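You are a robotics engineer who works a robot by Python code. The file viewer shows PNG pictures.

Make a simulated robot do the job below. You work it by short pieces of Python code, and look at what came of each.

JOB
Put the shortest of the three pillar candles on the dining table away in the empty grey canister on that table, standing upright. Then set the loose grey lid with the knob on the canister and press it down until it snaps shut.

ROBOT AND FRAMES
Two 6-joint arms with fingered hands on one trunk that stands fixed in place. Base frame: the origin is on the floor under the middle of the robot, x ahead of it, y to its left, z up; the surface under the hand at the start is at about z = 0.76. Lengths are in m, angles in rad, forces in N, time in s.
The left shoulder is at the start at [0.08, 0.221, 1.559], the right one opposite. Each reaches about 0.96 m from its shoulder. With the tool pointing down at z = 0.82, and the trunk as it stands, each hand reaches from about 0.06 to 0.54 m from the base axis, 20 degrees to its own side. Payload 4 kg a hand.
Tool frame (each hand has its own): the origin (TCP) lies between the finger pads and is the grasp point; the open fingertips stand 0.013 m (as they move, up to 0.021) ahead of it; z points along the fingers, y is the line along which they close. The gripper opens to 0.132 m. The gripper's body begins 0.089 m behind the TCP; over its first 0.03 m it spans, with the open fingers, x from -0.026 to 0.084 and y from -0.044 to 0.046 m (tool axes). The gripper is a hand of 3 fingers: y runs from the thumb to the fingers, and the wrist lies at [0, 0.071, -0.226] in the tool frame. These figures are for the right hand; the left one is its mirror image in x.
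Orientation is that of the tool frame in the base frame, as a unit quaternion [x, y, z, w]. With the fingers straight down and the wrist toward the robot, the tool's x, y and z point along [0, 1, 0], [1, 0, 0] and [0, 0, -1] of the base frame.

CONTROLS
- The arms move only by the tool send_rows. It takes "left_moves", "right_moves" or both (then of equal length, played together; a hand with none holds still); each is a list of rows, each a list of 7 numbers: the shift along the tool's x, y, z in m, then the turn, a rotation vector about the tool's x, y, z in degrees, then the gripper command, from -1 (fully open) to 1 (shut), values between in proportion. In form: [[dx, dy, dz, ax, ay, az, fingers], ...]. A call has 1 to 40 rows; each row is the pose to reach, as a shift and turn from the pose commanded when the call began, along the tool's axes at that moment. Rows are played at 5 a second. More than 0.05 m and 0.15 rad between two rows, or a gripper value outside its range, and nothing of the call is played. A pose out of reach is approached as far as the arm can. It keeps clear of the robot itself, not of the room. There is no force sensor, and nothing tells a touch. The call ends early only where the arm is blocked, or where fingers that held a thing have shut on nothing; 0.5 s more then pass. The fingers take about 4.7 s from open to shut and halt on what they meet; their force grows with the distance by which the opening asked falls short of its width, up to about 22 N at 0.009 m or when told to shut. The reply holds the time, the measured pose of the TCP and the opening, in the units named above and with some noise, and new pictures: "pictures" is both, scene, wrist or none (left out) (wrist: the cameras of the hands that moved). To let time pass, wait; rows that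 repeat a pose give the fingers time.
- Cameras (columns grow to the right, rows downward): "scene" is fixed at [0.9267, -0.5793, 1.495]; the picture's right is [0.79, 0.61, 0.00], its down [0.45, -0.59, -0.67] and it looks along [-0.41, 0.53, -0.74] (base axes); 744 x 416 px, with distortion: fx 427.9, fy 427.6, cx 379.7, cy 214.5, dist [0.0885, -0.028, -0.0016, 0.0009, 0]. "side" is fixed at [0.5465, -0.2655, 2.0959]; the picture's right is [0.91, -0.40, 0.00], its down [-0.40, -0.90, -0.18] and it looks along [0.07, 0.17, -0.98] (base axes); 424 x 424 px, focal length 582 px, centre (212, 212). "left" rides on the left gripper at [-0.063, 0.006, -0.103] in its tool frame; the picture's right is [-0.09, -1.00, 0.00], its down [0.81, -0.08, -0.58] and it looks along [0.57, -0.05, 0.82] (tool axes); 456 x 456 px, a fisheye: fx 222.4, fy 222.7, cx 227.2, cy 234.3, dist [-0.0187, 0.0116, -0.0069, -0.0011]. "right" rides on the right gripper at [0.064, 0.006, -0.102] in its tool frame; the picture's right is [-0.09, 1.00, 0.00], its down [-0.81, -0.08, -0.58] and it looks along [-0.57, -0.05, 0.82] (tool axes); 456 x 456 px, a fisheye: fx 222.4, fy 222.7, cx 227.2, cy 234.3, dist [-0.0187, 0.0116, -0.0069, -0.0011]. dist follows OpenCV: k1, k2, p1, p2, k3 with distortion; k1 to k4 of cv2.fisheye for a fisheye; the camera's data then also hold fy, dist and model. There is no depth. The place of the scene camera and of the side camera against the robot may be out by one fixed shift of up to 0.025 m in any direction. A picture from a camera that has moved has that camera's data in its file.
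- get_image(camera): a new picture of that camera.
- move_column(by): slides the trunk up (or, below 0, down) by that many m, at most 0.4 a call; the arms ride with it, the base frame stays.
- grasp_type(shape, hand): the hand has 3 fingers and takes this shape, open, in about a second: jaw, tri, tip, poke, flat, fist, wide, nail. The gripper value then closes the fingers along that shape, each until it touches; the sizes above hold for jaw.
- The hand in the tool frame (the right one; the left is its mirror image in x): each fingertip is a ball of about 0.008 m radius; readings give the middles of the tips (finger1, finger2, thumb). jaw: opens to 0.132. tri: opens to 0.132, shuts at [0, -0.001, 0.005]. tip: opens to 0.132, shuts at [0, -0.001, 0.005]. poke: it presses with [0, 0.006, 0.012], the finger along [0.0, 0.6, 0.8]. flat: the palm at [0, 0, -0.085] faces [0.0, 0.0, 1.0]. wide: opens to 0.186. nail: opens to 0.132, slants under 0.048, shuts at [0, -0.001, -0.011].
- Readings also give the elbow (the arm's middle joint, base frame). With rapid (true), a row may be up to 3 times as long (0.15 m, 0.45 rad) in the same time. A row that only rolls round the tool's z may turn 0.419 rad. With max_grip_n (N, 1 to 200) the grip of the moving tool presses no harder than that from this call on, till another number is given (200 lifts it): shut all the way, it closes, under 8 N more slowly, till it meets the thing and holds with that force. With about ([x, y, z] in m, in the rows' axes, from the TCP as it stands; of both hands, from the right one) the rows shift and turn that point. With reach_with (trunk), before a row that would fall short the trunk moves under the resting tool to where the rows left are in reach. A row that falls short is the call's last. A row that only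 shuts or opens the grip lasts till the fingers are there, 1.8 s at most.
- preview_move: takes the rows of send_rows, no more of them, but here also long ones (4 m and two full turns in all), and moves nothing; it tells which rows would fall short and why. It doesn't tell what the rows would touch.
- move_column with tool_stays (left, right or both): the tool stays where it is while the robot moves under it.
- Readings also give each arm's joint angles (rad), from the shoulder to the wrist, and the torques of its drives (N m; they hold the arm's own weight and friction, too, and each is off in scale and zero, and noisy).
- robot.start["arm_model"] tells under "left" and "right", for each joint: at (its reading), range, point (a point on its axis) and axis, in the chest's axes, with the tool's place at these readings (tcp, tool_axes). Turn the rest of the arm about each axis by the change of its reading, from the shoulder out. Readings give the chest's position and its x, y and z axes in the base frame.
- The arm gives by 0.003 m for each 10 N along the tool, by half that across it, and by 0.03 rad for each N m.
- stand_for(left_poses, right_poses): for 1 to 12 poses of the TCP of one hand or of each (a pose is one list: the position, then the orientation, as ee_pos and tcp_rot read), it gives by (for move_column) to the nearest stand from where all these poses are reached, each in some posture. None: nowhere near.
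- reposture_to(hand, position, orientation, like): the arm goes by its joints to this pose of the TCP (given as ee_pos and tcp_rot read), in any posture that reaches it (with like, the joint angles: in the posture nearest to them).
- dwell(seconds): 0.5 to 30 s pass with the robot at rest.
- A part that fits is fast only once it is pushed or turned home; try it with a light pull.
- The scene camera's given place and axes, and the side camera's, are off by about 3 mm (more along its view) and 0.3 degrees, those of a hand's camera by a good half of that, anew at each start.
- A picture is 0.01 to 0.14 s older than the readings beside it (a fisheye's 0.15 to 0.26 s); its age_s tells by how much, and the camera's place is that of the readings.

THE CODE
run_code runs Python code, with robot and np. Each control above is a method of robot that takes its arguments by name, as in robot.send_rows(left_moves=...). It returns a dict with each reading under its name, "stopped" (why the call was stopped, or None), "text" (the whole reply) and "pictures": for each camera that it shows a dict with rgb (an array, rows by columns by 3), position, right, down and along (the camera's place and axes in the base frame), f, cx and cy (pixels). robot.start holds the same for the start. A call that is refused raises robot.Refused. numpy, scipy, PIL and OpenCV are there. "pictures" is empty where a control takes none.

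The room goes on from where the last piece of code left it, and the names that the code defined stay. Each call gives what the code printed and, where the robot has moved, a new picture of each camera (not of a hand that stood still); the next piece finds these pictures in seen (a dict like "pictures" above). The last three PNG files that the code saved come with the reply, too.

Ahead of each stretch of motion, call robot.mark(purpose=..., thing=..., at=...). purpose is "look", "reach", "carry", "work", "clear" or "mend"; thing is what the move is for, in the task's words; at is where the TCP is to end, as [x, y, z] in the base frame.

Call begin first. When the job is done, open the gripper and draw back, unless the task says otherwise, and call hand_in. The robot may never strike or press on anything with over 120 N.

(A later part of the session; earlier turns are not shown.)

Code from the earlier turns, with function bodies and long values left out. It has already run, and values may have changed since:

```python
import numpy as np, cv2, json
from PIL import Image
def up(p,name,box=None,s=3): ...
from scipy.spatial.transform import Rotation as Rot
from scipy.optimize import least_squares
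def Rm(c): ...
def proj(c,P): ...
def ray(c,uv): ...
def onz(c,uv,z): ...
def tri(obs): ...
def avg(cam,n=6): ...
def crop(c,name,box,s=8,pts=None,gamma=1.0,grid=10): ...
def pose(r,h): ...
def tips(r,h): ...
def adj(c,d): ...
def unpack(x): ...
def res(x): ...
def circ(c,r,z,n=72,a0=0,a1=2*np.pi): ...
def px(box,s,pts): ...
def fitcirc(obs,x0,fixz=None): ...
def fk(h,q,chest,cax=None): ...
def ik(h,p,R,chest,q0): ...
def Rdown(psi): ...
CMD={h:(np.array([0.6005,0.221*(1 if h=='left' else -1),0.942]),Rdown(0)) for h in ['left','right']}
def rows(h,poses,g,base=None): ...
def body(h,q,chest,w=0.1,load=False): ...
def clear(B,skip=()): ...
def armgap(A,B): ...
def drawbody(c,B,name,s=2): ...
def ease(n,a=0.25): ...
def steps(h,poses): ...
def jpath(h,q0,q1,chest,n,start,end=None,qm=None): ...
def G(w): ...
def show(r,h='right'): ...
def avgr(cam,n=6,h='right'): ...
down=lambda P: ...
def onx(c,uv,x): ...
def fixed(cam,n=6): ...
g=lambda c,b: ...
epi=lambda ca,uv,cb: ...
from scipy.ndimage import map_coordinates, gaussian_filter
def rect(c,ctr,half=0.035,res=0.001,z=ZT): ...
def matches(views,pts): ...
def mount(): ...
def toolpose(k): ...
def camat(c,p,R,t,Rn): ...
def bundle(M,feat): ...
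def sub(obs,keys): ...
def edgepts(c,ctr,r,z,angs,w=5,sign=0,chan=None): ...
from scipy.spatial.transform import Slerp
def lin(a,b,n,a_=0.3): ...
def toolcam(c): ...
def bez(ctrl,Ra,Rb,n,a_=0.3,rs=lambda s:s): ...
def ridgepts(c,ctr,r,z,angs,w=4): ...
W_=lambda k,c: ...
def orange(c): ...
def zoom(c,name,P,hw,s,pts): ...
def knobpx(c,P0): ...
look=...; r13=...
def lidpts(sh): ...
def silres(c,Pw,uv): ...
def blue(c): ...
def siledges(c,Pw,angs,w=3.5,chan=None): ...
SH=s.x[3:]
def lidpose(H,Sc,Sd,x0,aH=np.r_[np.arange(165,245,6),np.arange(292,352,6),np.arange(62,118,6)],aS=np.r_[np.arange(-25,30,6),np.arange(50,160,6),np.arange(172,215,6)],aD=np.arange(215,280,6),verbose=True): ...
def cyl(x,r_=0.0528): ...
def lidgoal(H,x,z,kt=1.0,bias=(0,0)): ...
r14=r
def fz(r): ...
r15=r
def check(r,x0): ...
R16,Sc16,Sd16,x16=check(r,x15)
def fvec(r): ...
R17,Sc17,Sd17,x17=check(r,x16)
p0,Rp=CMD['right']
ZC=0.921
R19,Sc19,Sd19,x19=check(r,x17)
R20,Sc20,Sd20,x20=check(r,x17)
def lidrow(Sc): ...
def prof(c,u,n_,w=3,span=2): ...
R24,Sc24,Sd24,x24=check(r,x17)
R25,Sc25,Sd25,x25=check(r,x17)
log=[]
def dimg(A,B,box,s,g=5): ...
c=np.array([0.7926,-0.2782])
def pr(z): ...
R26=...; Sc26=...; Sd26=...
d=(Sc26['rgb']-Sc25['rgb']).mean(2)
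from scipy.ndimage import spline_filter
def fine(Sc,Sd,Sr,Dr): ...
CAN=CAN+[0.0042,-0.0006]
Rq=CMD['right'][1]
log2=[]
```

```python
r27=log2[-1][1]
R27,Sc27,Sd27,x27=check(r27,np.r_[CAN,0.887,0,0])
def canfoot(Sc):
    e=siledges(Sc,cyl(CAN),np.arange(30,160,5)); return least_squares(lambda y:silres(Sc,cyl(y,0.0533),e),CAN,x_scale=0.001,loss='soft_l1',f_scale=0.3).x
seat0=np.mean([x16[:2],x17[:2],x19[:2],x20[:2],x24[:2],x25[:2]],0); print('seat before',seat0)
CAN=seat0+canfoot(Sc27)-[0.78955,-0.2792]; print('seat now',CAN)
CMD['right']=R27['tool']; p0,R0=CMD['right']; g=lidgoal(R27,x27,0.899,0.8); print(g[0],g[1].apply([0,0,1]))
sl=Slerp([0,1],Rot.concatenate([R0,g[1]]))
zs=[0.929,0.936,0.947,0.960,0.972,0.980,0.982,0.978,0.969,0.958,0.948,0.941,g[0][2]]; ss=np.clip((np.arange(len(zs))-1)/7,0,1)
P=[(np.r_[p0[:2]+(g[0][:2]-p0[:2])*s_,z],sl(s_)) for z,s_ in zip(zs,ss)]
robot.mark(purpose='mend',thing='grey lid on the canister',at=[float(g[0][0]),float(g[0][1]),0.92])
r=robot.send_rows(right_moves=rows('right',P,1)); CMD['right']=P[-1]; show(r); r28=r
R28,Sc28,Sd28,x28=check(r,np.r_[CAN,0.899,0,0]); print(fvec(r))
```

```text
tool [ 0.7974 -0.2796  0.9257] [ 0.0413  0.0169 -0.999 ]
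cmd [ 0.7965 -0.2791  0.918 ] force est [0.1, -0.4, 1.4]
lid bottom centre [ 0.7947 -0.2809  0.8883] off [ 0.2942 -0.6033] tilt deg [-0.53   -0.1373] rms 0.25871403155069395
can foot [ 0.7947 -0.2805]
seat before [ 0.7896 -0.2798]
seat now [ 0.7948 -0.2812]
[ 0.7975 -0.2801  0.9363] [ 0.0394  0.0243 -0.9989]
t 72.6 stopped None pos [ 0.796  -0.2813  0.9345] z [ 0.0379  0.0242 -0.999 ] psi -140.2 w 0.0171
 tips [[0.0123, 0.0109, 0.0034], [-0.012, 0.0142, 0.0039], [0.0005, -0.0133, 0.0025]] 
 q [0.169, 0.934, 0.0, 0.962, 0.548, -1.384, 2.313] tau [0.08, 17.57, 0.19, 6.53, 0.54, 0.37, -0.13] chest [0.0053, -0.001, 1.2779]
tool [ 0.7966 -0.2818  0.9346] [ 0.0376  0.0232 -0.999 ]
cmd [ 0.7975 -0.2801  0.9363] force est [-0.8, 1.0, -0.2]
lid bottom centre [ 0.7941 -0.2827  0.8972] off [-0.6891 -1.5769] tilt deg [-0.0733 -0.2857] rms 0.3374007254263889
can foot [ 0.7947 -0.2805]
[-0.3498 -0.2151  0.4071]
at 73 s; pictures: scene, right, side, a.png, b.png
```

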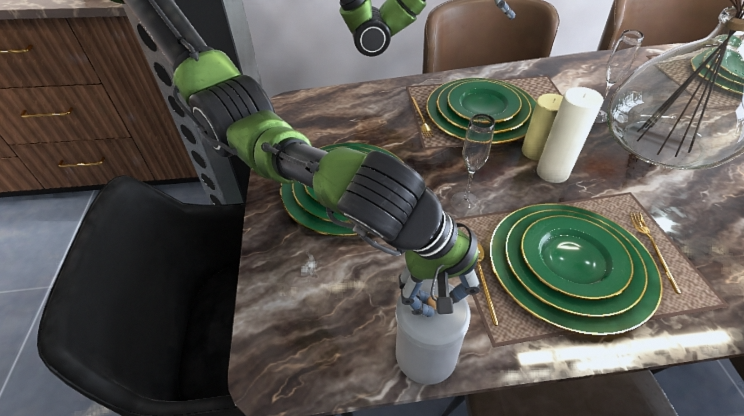

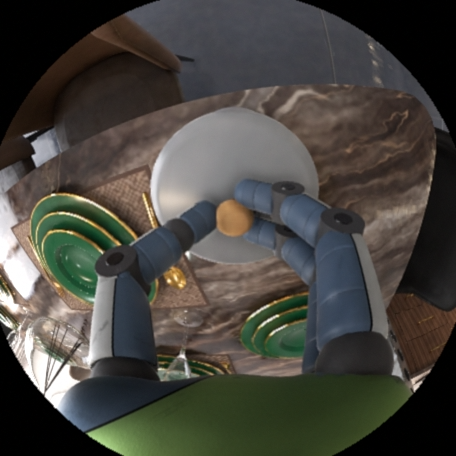

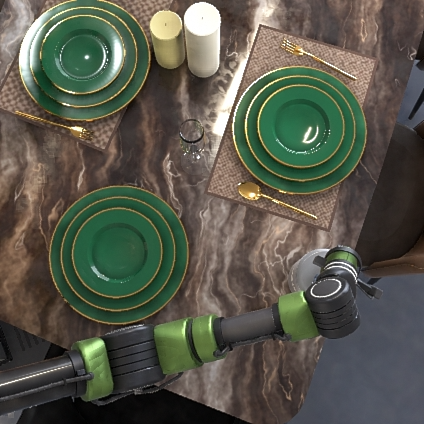

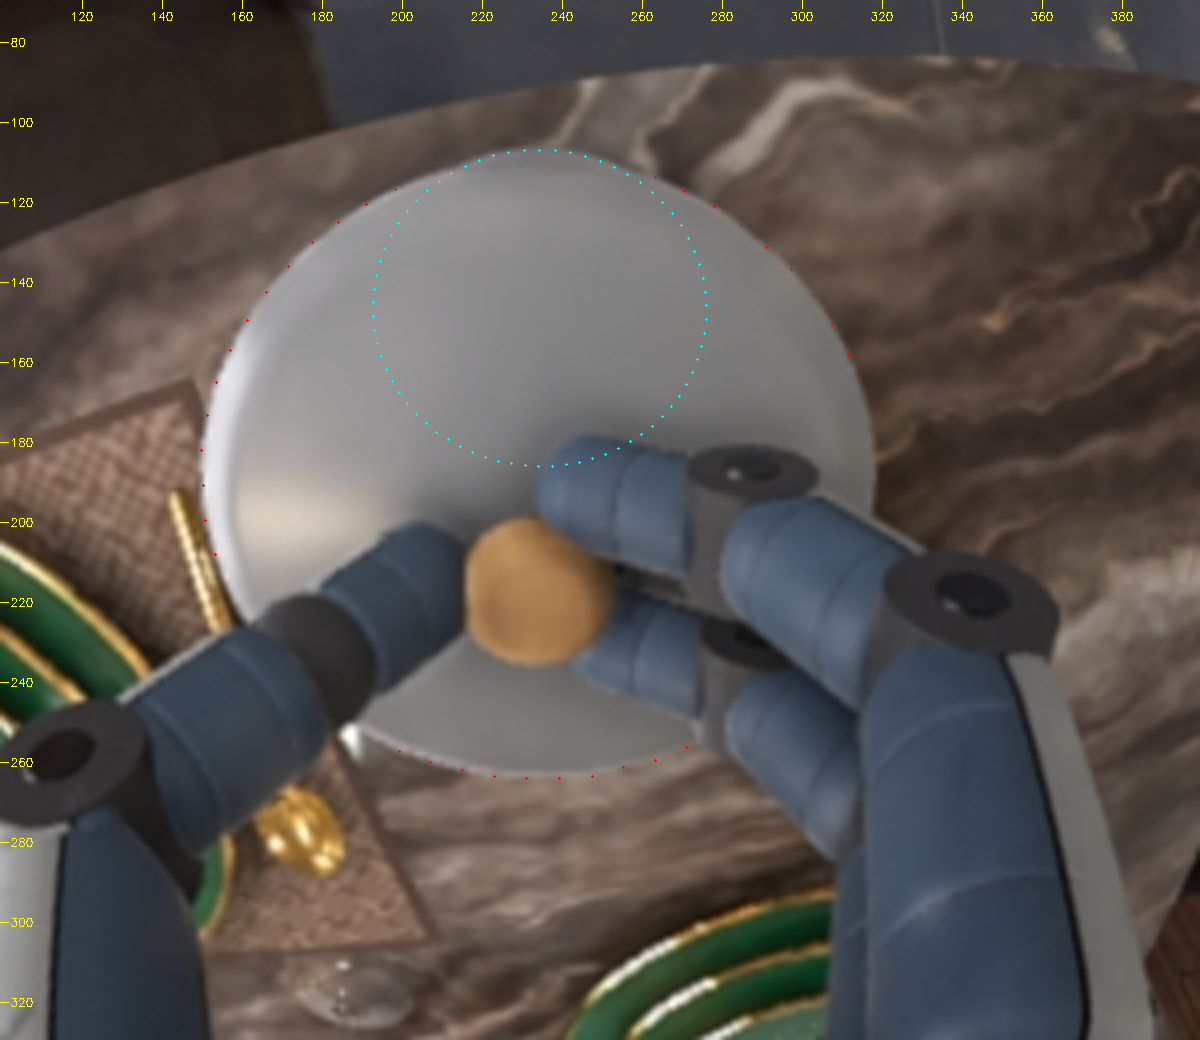

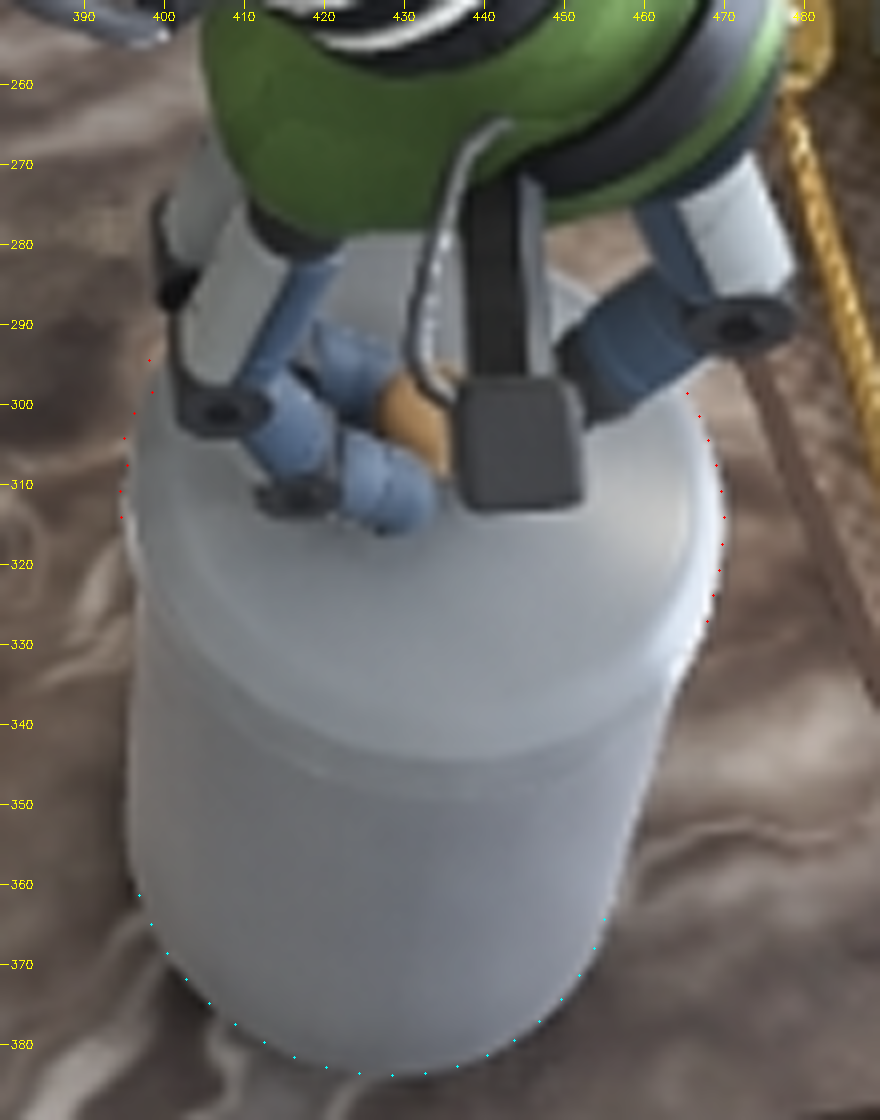

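```python
CMD['right']=R28['tool']; p0,Rp=CMD['right']
robot.mark(purpose='carry',thing='grey lid with the knob',at=[0.797,-0.2805,0.923])
P=[(p0+[0.0005*a,0.0014*a,-d],Rp) for a,d in [(0.8,0.0007),(1,0.0025),(1,0.005),(1,0.008),(1,0.0105),(1,0.0118)]]
r=robot.send_rows(right_moves=rows('right',P,1)); CMD['right']=P[-1]; r29=r
R29,Sc29,Sd29,x29=check(r,x28); print(fvec(r),r['chest axes'][0])
if x29[2]<0.888:
    r=robot.send_rows(right_moves=[[0,0,0,0,0,0,G(0.036)]]); show(r); r30=r
    R30,Sc30,Sd30,x30=check(r,x29); print(fvec(r),r['chest axes'][0],fine(Sc30,Sd30,Sc29,Sd29))
```

```text
tool [ 0.799  -0.2809  0.9219] [ 0.0361  0.0221 -0.9991]
cmd [ 0.7971 -0.2804  0.9228] force est [-1.5, 0.4, -3.3]
lid bottom centre [ 0.7962 -0.2821  0.8845] off [ 1.424  -0.8868] tilt deg [-0.3049 -0.0119] rms 0.3215364481780208
can foot [ 0.7947 -0.2805]
[-1.0202 -0.3823 -0.0742] [1.0, -0.0001, -0.003]
t 75.9 stopped None pos [ 0.7995 -0.2796  0.9252] z [ 0.037   0.0224 -0.9991] psi -140.15 w 0.0389
 tips [[0.0114, 0.0273, 0.0058], [-0.0122, 0.0312, 0.0056], [0.0008, -0.0272, 0.0039]] 
 q [0.168, 0.932, 0.0, 0.93, 0.548, -1.356, 2.299] tau [0.84, 15.93, 0.56, 5.28, 0.14, 0.13, -0.05] chest [0.0048, -0.0007, 1.2779]
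tool [ 0.7993 -0.2796  0.9241] [ 0.0368  0.0218 -0.9991]
cmd [ 0.7971 -0.2804  0.9228] force est [1.5, 4.2, 4.2]
lid bottom centre [ 0.7949 -0.2815  0.8843] off [ 0.1529 -0.3215] tilt deg [ 1.0118 -0.264 ] rms 0.4771758798118022
can foot [ 0.7948 -0.2805]
[0.3854 0.7497 2.9276] [1.0, 0.0, -0.0027] {'lidR': -0.72, 'lidL': -0.62, 'lidFront': 0.44, 'lidSideTop': 0.2, 'canFoot': 0.02, 'canR': 0.06}
at 76 s; pictures: scene, right, side, a.png, b.png
```

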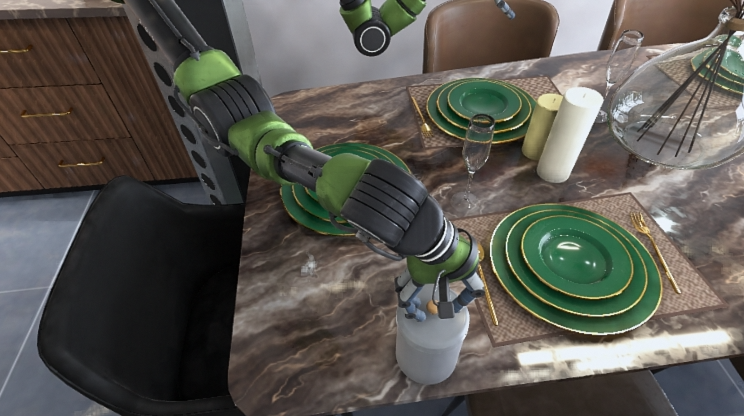

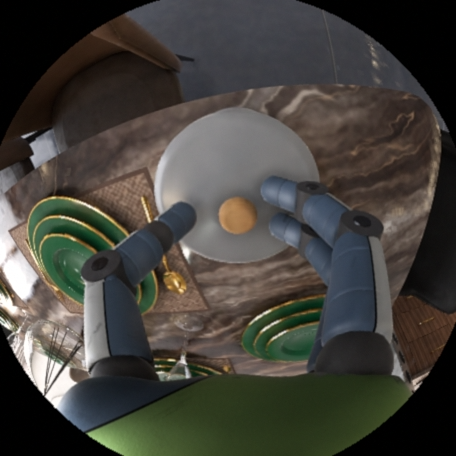

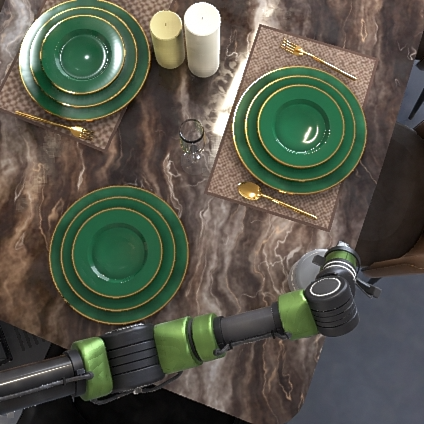

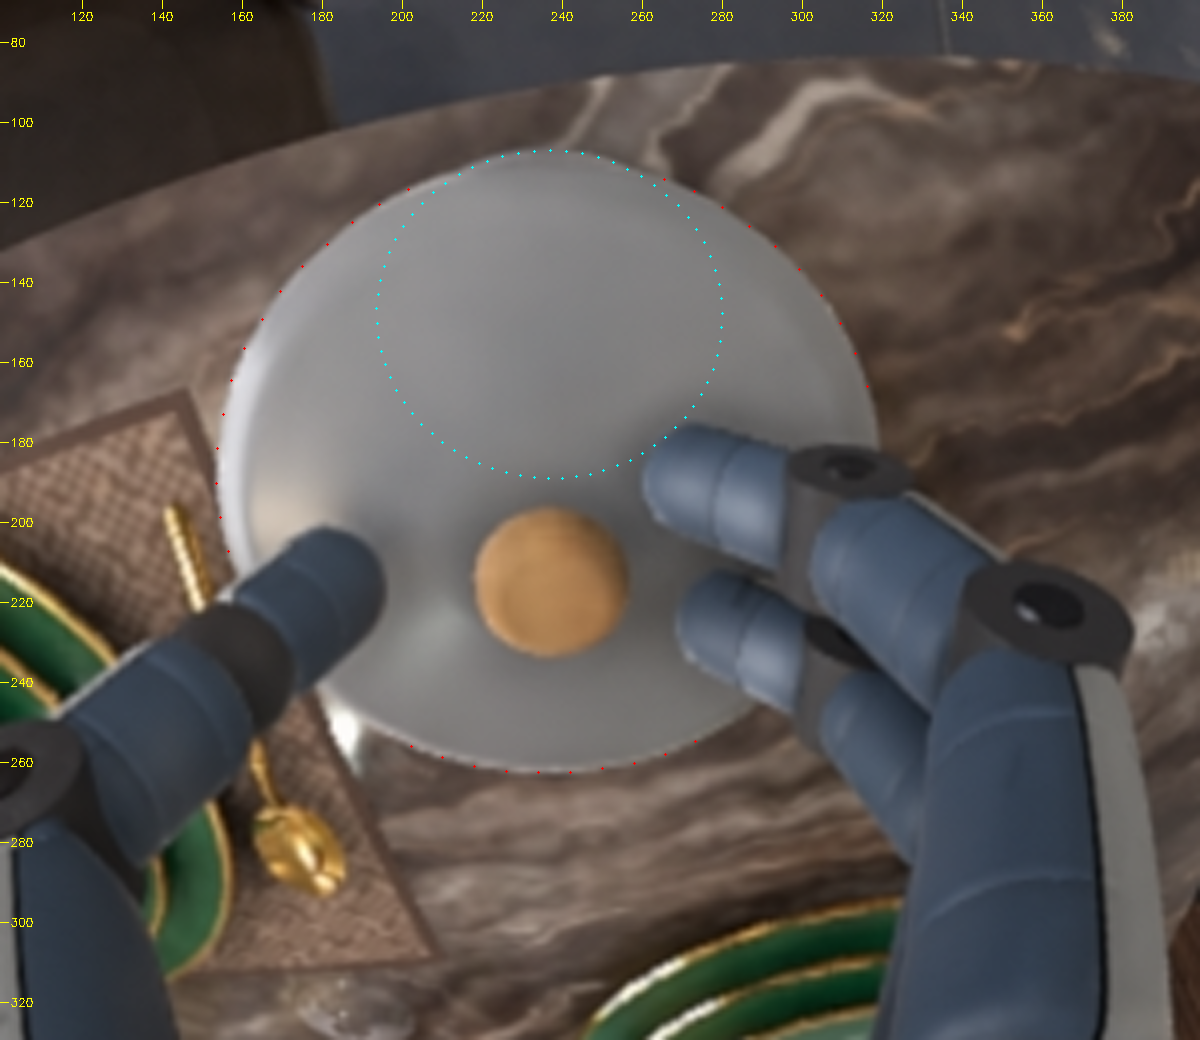

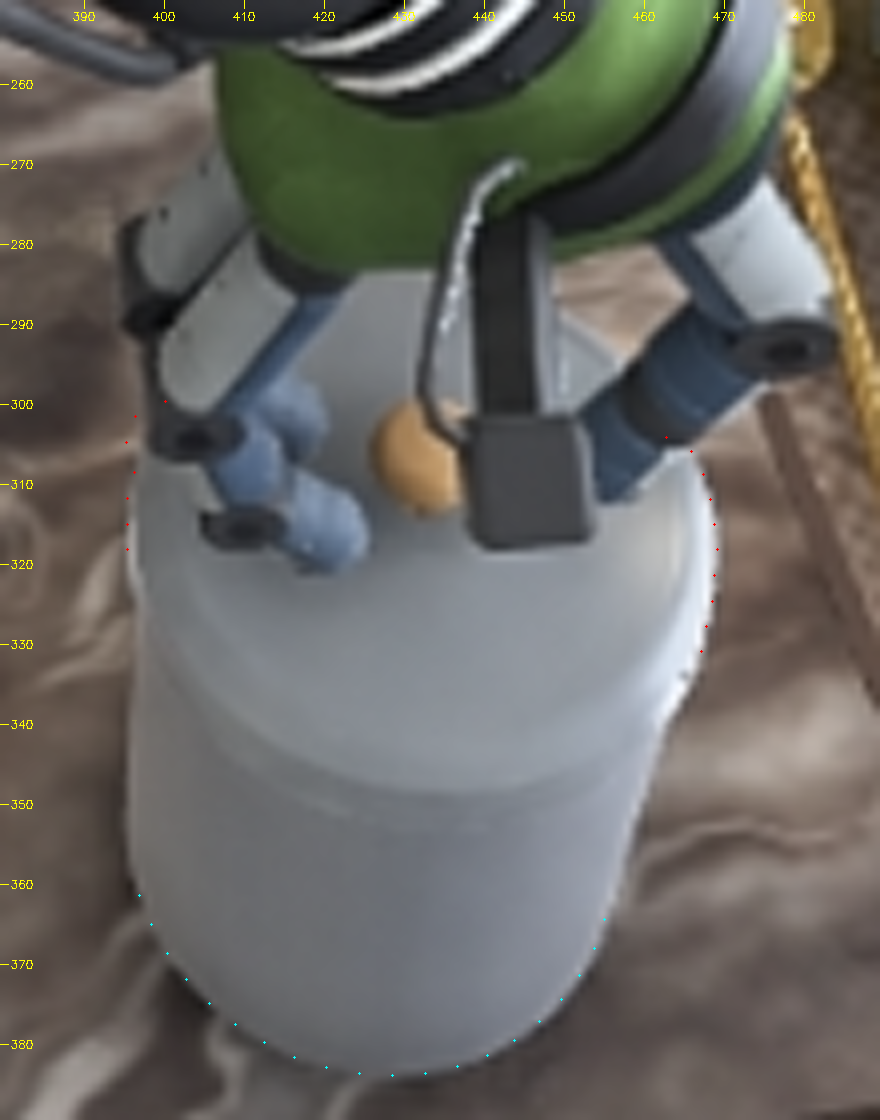

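```python
p0=np.array([0.7992,-0.2803,0.9222]); CMD['right']=(p0,R30['tool'][1]); Rp=CMD['right'][1]
th=np.array([0.0003,-0.0272,0.004]); tgt=np.r_[CAN,0.9425]-Rp.apply(th); print(tgt)
P=bez([p0,p0+[0,0,0.03],p0+[0,0,0.036],tgt+[0,0,0.012],tgt],Rp,Rp,8,0.35)
for p,_ in P:
    t=p+Rp.apply(th); print(p,round(float(np.hypot(max(0,np.linalg.norm(t[:2]-CAN)-0.011),max(0,t[2]-0.929))-0.008),4))
robot.mark(purpose='work',thing='grey lid on the canister',at=[float(tgt[0]),float(tgt[1]),0.94])
r=robot.send_rows(right_moves=rows('right',P,G(0.036))); CMD['right']=P[-1]; show(r); r31=r
R31,Sc31,Sd31=look(r); print(fvec(r),r['chest axes'][0],fine(Sc31,Sd31,Sc30,Sd30))
def thumb(H,r): return H['tool'][0]+H['tool'][1].apply(r['right_fingertips'][2])
print('thumb',thumb(R31,r),CAN)
def views(H,Sc):
    crop(H,'a.png',(60,70,360,330),s=4,grid=20,pts=[proj(H,circ(CAN,0.007,0.9285,24))]); crop(Sc,'b.png',(370,240,490,390),s=8,pts=[proj(Sc,circ(CAN,0.007,0.9285,16))])
views(R31,Sc31)
```

```text
[ 0.7736 -0.2984  0.9453]
[ 0.7992 -0.2803  0.9246] 0.0124
[ 0.7991 -0.2803  0.9313] 0.0123
[ 0.7984 -0.2809  0.9417] 0.0138
[ 0.7944 -0.2837  0.9512] 0.0162
[ 0.7861 -0.2896  0.9544] 0.015
[ 0.7778 -0.2954  0.9521] 0.0123
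[ 0.7739 -0.2982  0.9476] 0.0078
[ 0.7736 -0.2984  0.9453] 0.0055
t 78.0 stopped None pos [ 0.7726 -0.2981  0.9463] z [ 0.0361  0.025  -0.999 ] psi -140.31 w 0.0358
 tips [[0.0121, 0.0263, 0.0061], [-0.0112, 0.0264, 0.0057], [0.0008, -0.0272, 0.0039]] 
 q [0.201, 0.871, 0.0, 1.119, 0.557, -1.48, 2.339] tau [0.71, 16.37, 0.58, 6.57, 0.56, 0.27, -0.16] chest [0.0052, -0.001, 1.2779]
tool [ 0.7726 -0.298   0.9457] [ 0.037   0.0246 -0.999 ]
[0.119  0.0965 0.6788] [1.0, 0.0, -0.003] {'lidR': 0.48, 'lidL': 0.1, 'lidFront': -0.38, 'lidSideTop': -0.14, 'canFoot': 0.0, 'canR': 0.06}
thumb [ 0.7942 -0.2811  0.943 ] [ 0.7948 -0.2812]
at 78 s; pictures: scene, right, side, a.png, b.png
```

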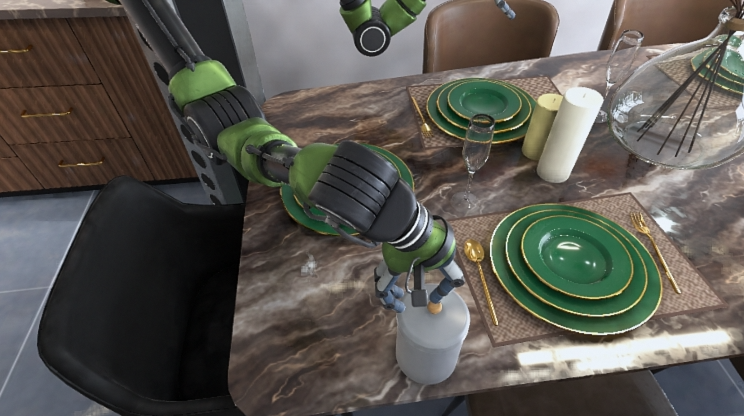

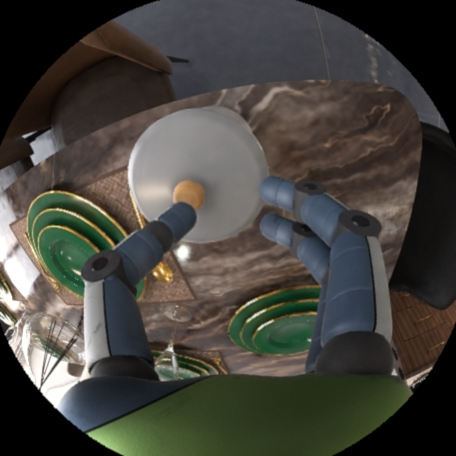

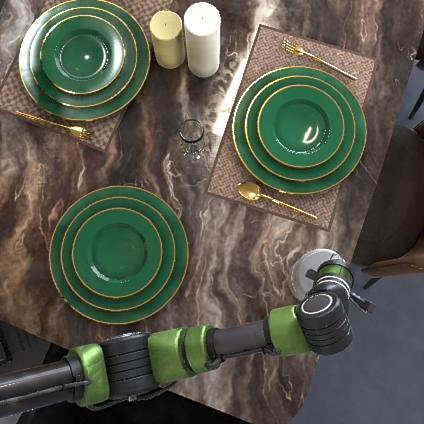

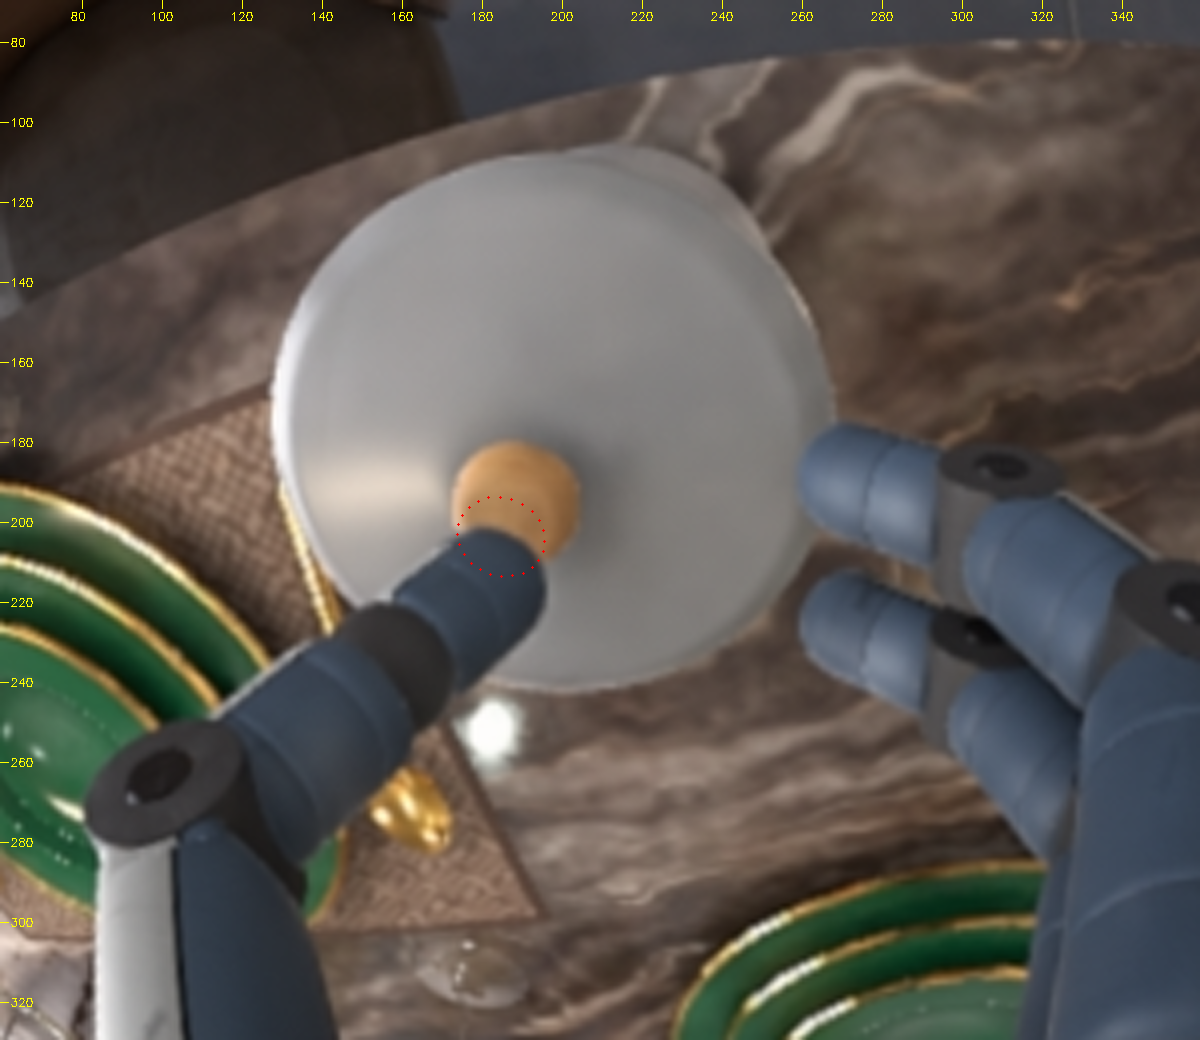

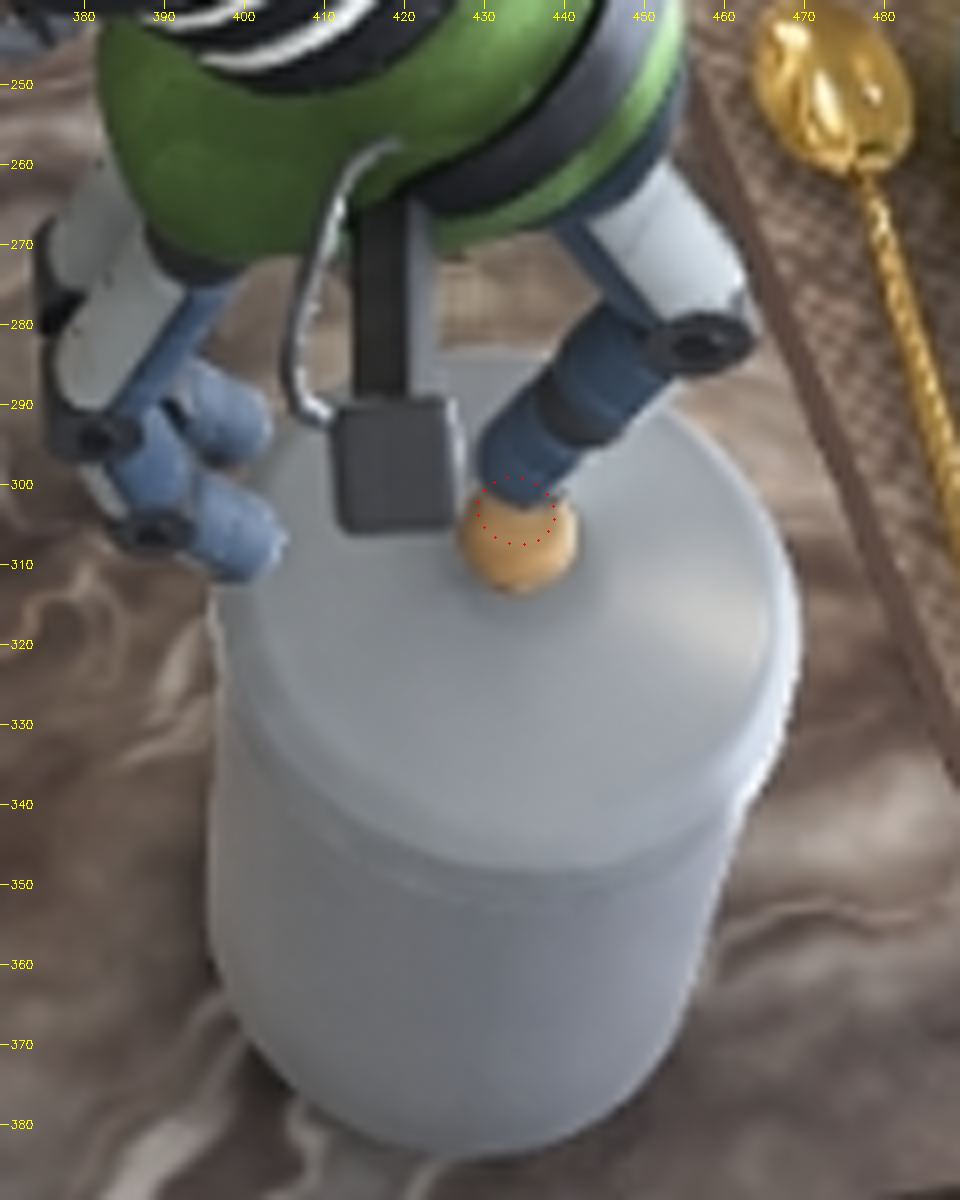

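```python
pT=CMD['right'][0].copy()
def knobrow(Sc):
    o=orange(Sc)[308:319,431:438].mean(1); t=(o[:2].mean()+o[-2:].mean())/2; i=np.argmax(o<t); return round(308+i-1+(o[i-1]-t)/(o[i-1]-o[i]),2)
print('knob rows',knobrow(Sc30),knobrow(Sc31))
P=[(pT+[0,0,-d],Rp) for d in [0.003,0.006,0.009,0.012,0.015,0.018,0.020]]
r=robot.send_rows(right_moves=rows('right',P,G(0.036))); CMD['right']=P[-1]; show(r); r32=r
R32,Sc32,Sd32=look(r); print(fvec(r),r['chest axes'][0],fine(Sc32,Sd32,Sc31,Sd31),knobrow(Sc32)); print('thumb',thumb(R32,r),CAN)
views(R32,Sc32); Image.fromarray(dimg(Sc31,Sc32,(370,240,490,390),7)).save('c.png')
```

```text
knob rows 313.58 313.19
t 79.7 stopped None pos [ 0.7731 -0.2947  0.9381] z [ 0.0608  0.0312 -0.9977] psi -139.92 w 0.0365
 tips [[0.0121, 0.0263, 0.0061], [-0.0112, 0.0264, 0.0057], [0.0009, -0.0257, 0.002]] 
 q [0.204, 0.853, 0.0, 1.112, 0.572, -1.445, 2.316] tau [1.2, 6.98, 0.28, -0.48, -1.58, -0.75, -0.23] chest [-0.0002, 0.0023, 1.2793]
tool [ 0.7726 -0.2949  0.9378] [ 0.0599  0.0321 -0.9977]
[ 0.0717  2.9522 18.2907] [1.0, 0.0, -0.0003] {'lidR': 0.0, 'lidL': -0.7, 'lidFront': -0.02, 'lidSideTop': 0.02, 'canFoot': 0.02, 'canR': 0.02} 313.22
thumb [ 0.793  -0.279   0.9376] [ 0.7948 -0.2812]
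at 80 s; pictures: scene, right, side, a.png, b.png, c.png
```

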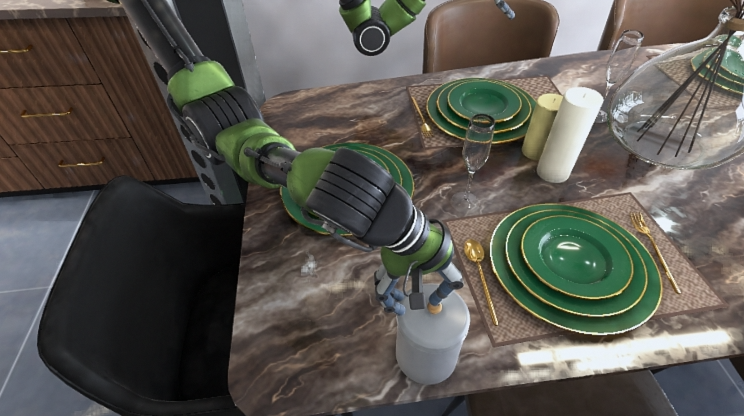

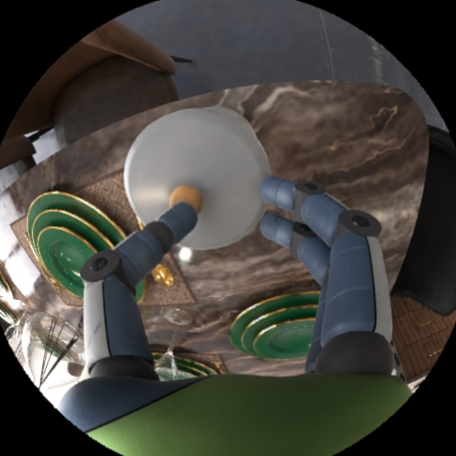

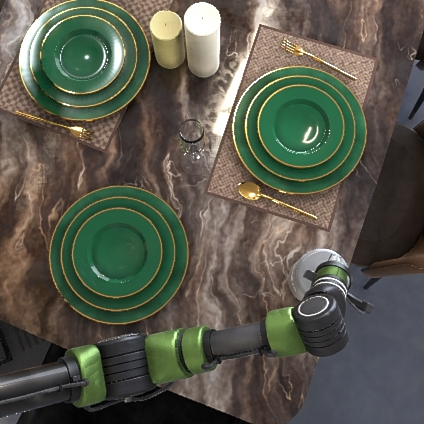

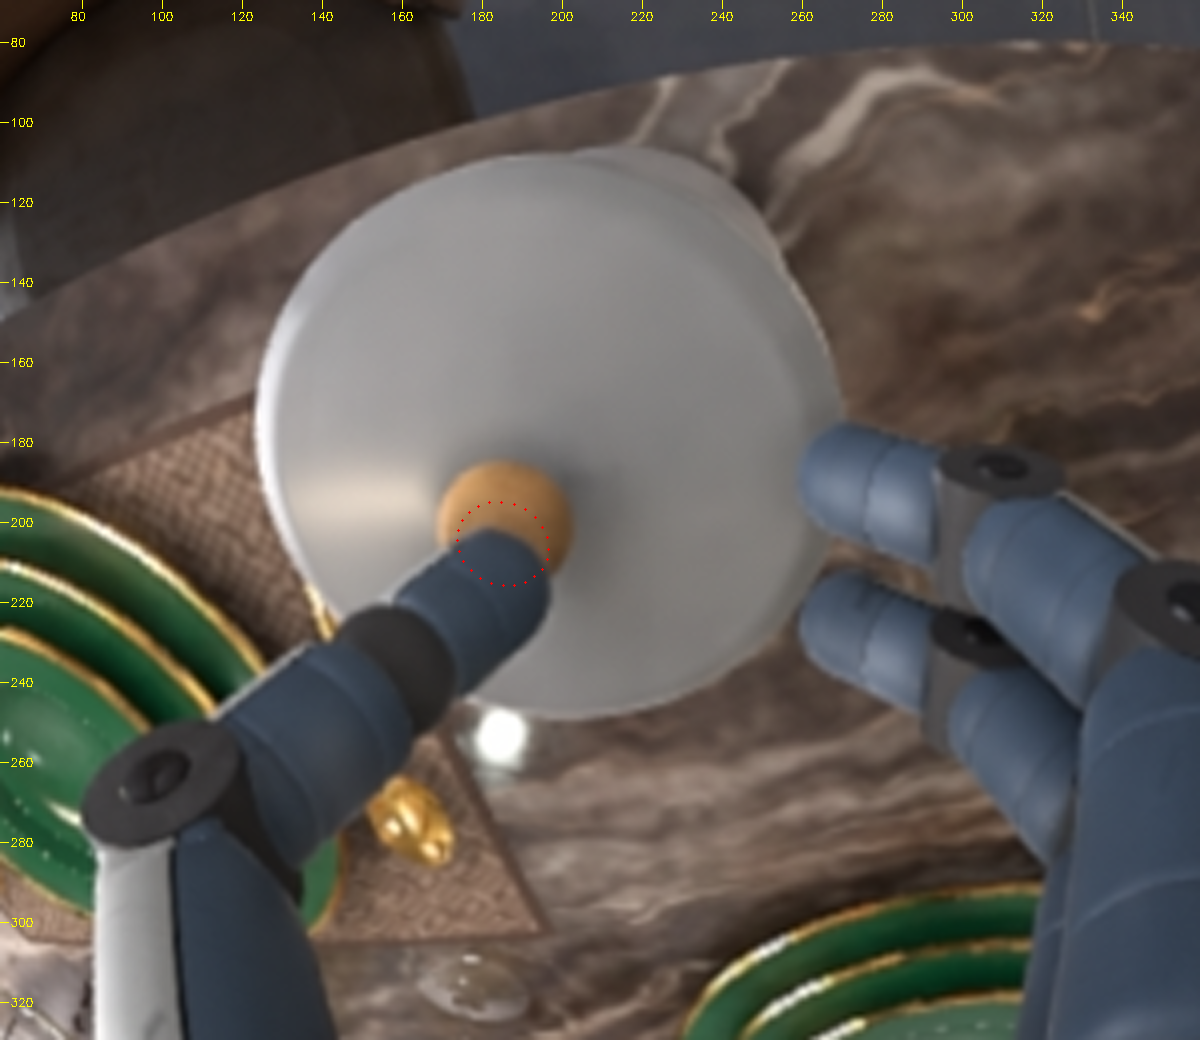

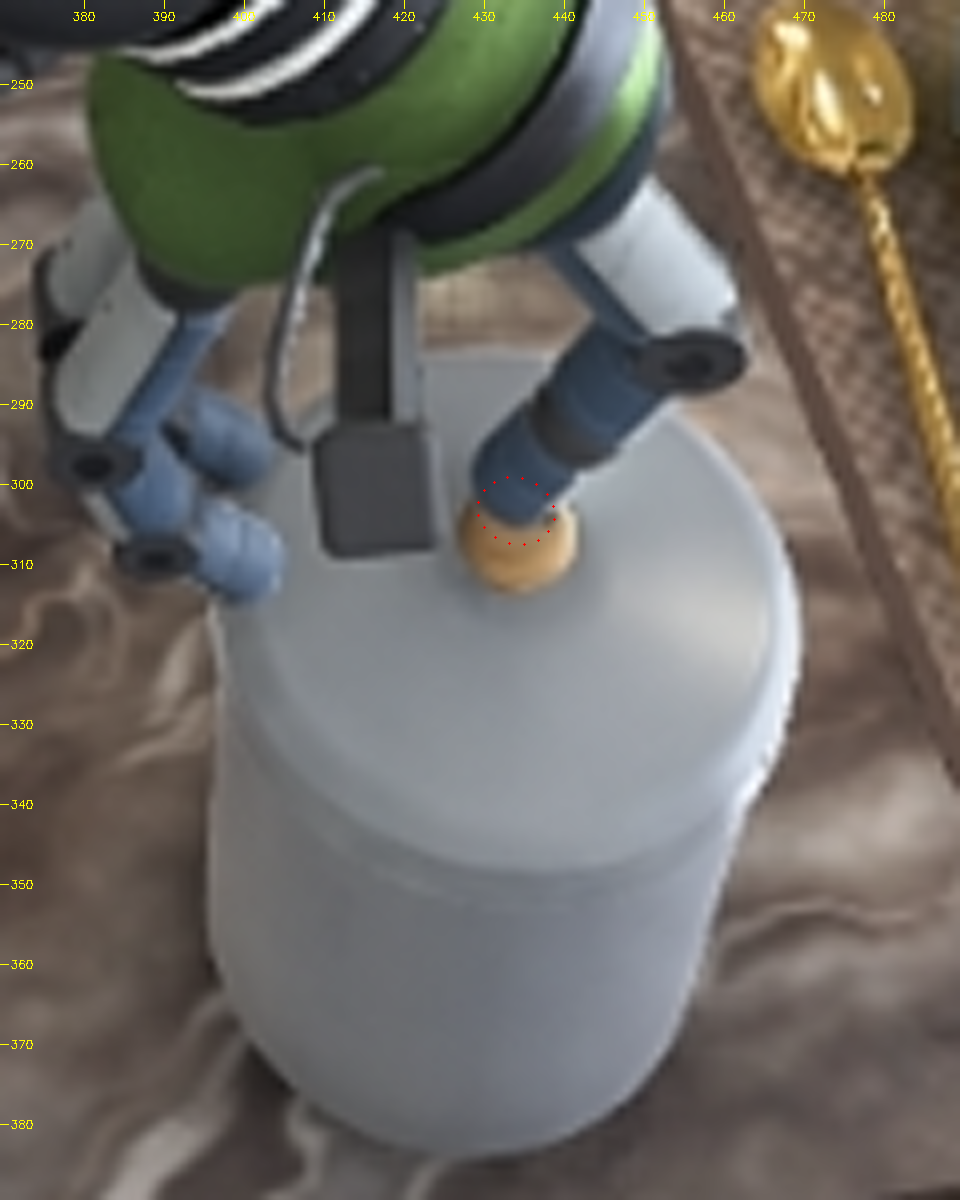

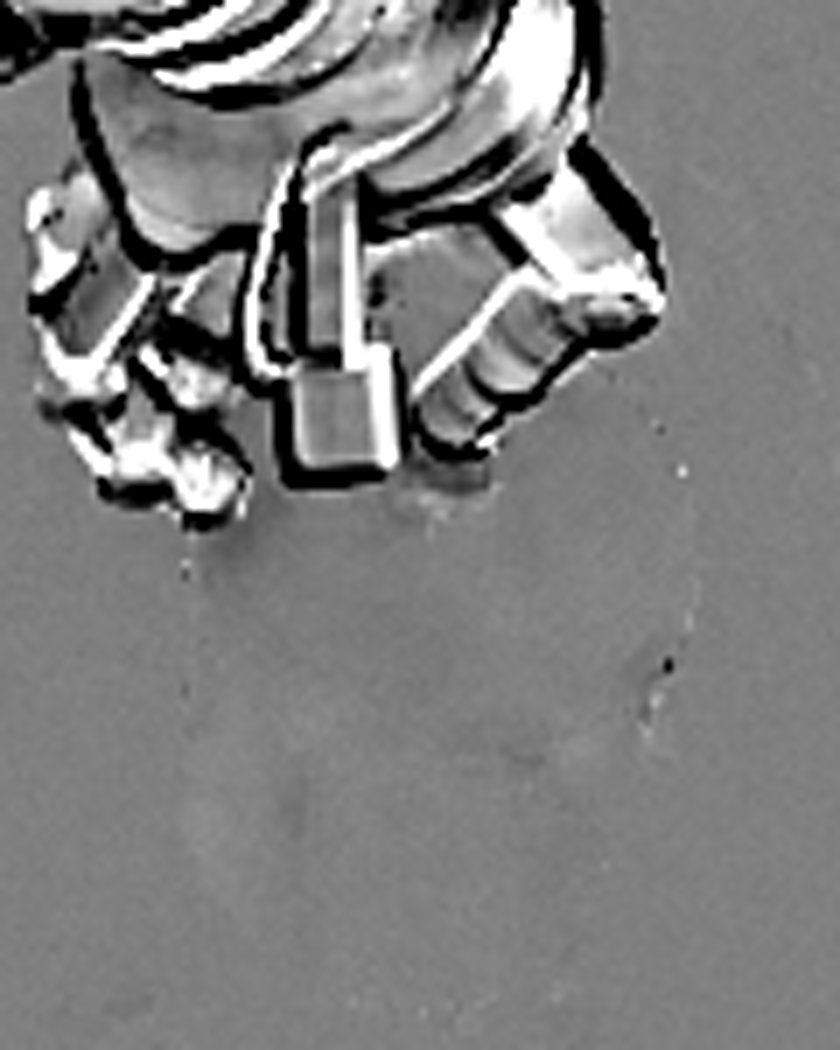

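```python
def fvec2(r,pt):
    q=r['right_joint angles']; p,R,pts,ax=fk('right',q,np.array(r['chest position'])); p=p+R.apply(pt); d=np.array(r['right_joint torques'])-np.mean([r13['right_joint torques'],r14['right_joint torques'],r15['right_joint torques'],r31['right_joint torques']],0)
    J=np.array([np.cross(ax[i],p-pts[i]) for i in range(7)]); w=np.array([3,1.5,0,3,6,6,6]); return np.linalg.lstsq(J*w[:,None],-d*w,rcond=None)[0]
print(fvec2(r32,[0,-0.026,0.01]))
def occl(c,H,rr,uv):
    w=rr['right_grip_width']+0.03; N,Pb,Rr=body('right',rr['right_joint angles'],np.array(rr['chest position']),w)
    p,R=H['tool']; ex=np.array([[0,-0.058,-0.045],[0.012,0.058,-0.045],[-0.012,0.058,-0.045],[0,-0.03,-0.015],[0.012,0.03,-0.01],[-0.012,0.03,-0.01],*rr['right_fingertips']])
    Pb=np.r_[Pb,p+R.apply(ex)]; Rr=np.r_[Rr*np.where(Rr>0.04,0.85,1),[0.014]*len(ex)]
    U=proj(c,Pb); rad=Rr*c['f']/((Pb-c['position'])@c['along']); return (np.linalg.norm(uv[:,None]-U[None],axis=2)<rad[None]).any(1)
def reldisp(a,b,ctr):
    A=[];y=[]; g=globals()
    for cam in ['Sc','Sd']:
        ca,cb_=g[f'{cam}{a}'],g[f'{cam}{b}']
        rings=[(0.055,0.0145,np.arange(0,360,12),0.1)]+([(0.0108,0.0365,np.arange(0,360,40),0.35)] if cam=='Sc' and min(a,b)>=30 else [])
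        for rad,hh,angs,hw in rings:
            IA,IB=[spline_filter(gaussian_filter(orange(c) if rad<0.02 else c['rgb'].mean(2),0.6)) for c in (ca,cb_)]
            for an in np.radians(angs):
                t=an+np.linspace(-hw,hw,15); Q=np.c_[rad*np.cos(t),rad*np.sin(t),np.full(15,hh)]; U=proj(ca,Q+ctr)
                if rad>0.02 and (occl(ca,g[f'R{a}'],g[f'r{a}'],U).any() or occl(ca,g[f'R{b}'],g[f'r{b}'],U).any()): continue
                tg=np.gradient(U,axis=0); n_=np.c_[tg[:,1],-tg[:,0]]; n_/=np.linalg.norm(n_,axis=1,keepdims=True); s=np.arange(-2.5,2.6,0.5)
                smp=lambda I,d:map_coordinates(I,[U[:,1,None]+(s+d)*n_[:,1,None],U[:,0,None]+(s+d)*n_[:,0,None]],order=3,prefilter=False).ravel()
                ds=np.arange(-2,2,0.02); a0=smp(IA,0); cc=[np.corrcoef(a0,smp(IB,d))[0,1] for d in ds]
                if max(cc)<0.985 or a0.std()<3: continue
                J=[(proj(ca,Q[7]+ctr+d)[0]-U[7])@n_[7] for d in [[.001,0,0],[0,.001,0],[0,0,.001],np.cross([0.01745,0,0],Q[7]-[0,0,0.012]),np.cross([0,0.01745,0],Q[7]-[0,0,0.012])]]
                A.append(J); y.append(ds[np.argmax(cc)])
    A=np.array(A);y=np.array(y); s=least_squares(lambda x:A@x-y,np.zeros(5),loss='soft_l1',f_scale=0.04); sd=np.sqrt(np.diag(np.linalg.inv(A.T@A)))*np.std(s.fun)
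    print(a,'->',b,'mm,deg',s.x.round(2),'+-',sd.round(2),len(y))
for a,b in [(17,16),(17,19),(17,20),(17,24),(17,25),(24,25),(24,23),(20,21)]: reldisp(a,b,np.r_[seat0,0.883])
for a,b in [(31,29),(31,30),(31,32)]: reldisp(a,b,np.r_[CAN,0.883])
Image.fromarray(np.hstack([dimg(Sc30,Sc31,(380,250,490,390),5),dimg(Sd30,Sd31,(280,235,350,305),10)])).save('a.png')
```

```text
[-1.4136  1.7295 17.457 ]
17 -> 16 mm,deg [-0.11 -0.16  0.35 -0.02  0.16] +- [0.04 0.04 0.14 0.15 0.2 ] 19
17 -> 19 mm,deg [ 0.11 -0.01 -0.18 -0.49 -0.8 ] +- [0.05 0.06 0.18 0.19 0.22] 20
17 -> 20 mm,deg [ 0.05  0.04  0.01 -0.07 -0.  ] +- [0.04 0.05 0.15 0.19 0.18] 19
17 -> 24 mm,deg [ 0.12  0.01  0.11 -0.35 -0.64] +- [0.06 0.08 0.23 0.24 0.3 ] 19
17 -> 25 mm,deg [ 0.2   0.12 -0.42 -0.67 -1.28] +- [0.06 0.1  0.3  0.23 0.3 ] 17
24 -> 25 mm,deg [ 0.05  0.06 -0.15 -0.26 -0.13] +- [0.05 0.06 0.19 0.2  0.25] 21
24 -> 23 mm,deg [ 0.32  0.26  1.72 -0.2   0.87] +- [0.11 0.12 0.41 0.39 0.61] 14
20 -> 21 mm,deg [ 0.38 -0.28  2.48 -0.4  -0.84] +- [0.07 0.09 0.43 0.37 0.37] 13
31 -> 29 mm,deg [ 0.35  0.16 -0.38 -0.36 -0.87] +- [0.11 0.12 0.72 0.57 0.61] 15
31 -> 30 mm,deg [-0.14 -1.67 -0.69 -1.45 -2.6 ] +- [0.17 0.35 0.83 1.33 0.7 ] 12
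31 -> 32 mm,deg [ 0.02 -0.01  0.02  0.06  0.07] +- [0.05 0.05 0.17 0.12 0.2 ] 30
at 80 s; pictures: a.png
```

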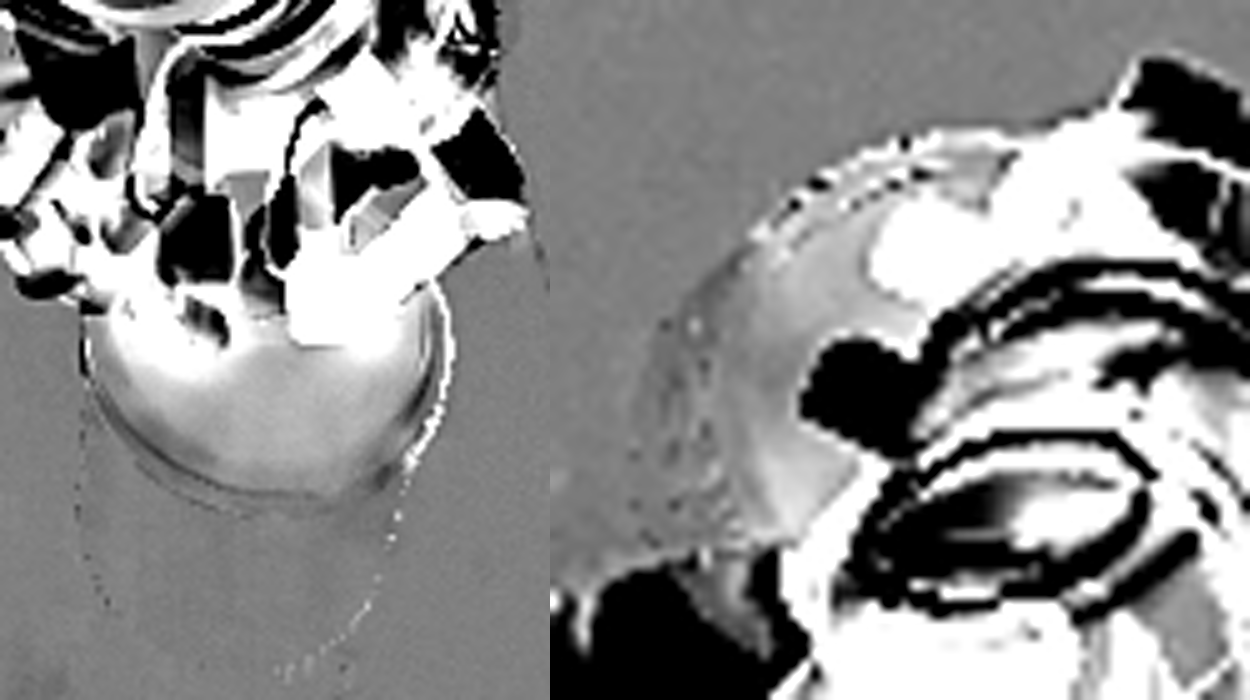

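```python
def edge_off(c,Pw,angs):
    e=siledges(c,Pw,angs,w=2.5); return float(np.mean(np.sort(silres(c,Pw,e))[2:-2]))
g=globals()
for n_ in [15,16,17,19,20,21,23,24,25,26,29,30,31,32]:
    ctr=seat0 if n_<26 else CAN; Sc=g[f'Sc{n_}']; Sd=g[f'Sd{n_}']; L=lidpts(SH)+np.r_[ctr,0.883]; Cn=cyl(ctr,0.053)
    lr=edge_off(Sc,L,np.arange(-15,20,1.5)); cr=edge_off(Sc,Cn,np.arange(20,50,1.5)); ll=edge_off(Sc,L,np.arange(170,186,1.)); cl=edge_off(Sc,Cn,np.arange(140,175,1.5))
    lt=edge_off(Sd,L,np.arange(245,275,2)); cf=edge_off(Sc,Cn,np.arange(75,110,1.5))
    print(n_,'right: lid-can %.2f'%(lr-cr),' left: lid-can %.2f'%(ll-cl),' side top %.2f'%lt,' foot %.2f'%cf,' canR %.2f'%cr,' Fz %.0f'%fvec(g[f'r{n_}'])[2])
```

```text
15 right: lid-can 0.54  left: lid-can -0.66  side top 0.20  foot -0.20  canR 0.07  Fz 0
16 right: lid-can -0.14  left: lid-can -0.16  side top -0.08  foot -0.20  canR 0.15  Fz 15
17 right: lid-can -0.13  left: lid-can -0.22  side top -0.03  foot -0.17  canR 0.22  Fz 27
19 right: lid-can -0.12  left: lid-can -0.19  side top 0.01  foot -0.18  canR 0.23  Fz 39
20 right: lid-can -0.18  left: lid-can -0.19  side top -0.04  foot -0.18  canR 0.29  Fz 3
21 right: lid-can 0.21  left: lid-can -0.33  side top 0.06  foot -0.18  canR 0.29  Fz -1
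23 right: lid-can 0.23  left: lid-can -0.51  side top 0.27  foot -0.17  canR 0.29  Fz 2
24 right: lid-can -0.14  left: lid-can -0.17  side top 0.01  foot -0.18  canR 0.29  Fz 5
25 right: lid-can -0.13  left: lid-can -0.15  side top 0.02  foot -0.23  canR 0.30  Fz 24
26 right: lid-can 0.11  left: lid-can -0.30  side top 0.10  foot -0.60  canR 0.07  Fz 15
29 right: lid-can 0.40  left: lid-can -0.73  side top 0.15  foot -0.15  canR 0.26  Fz -0
30 right: lid-can -0.34  left: lid-can -0.07  side top -0.21  foot -0.10  canR 0.32  Fz 3
31 right: lid-can 0.05  left: lid-can -0.50  side top -0.03  foot -0.08  canR 0.39  Fz 1
32 right: lid-can 0.04  left: lid-can -0.48  side top -0.02  foot -0.07  canR 0.40  Fz 18
at 80 s; pictures: none, as the robot has not moved
```

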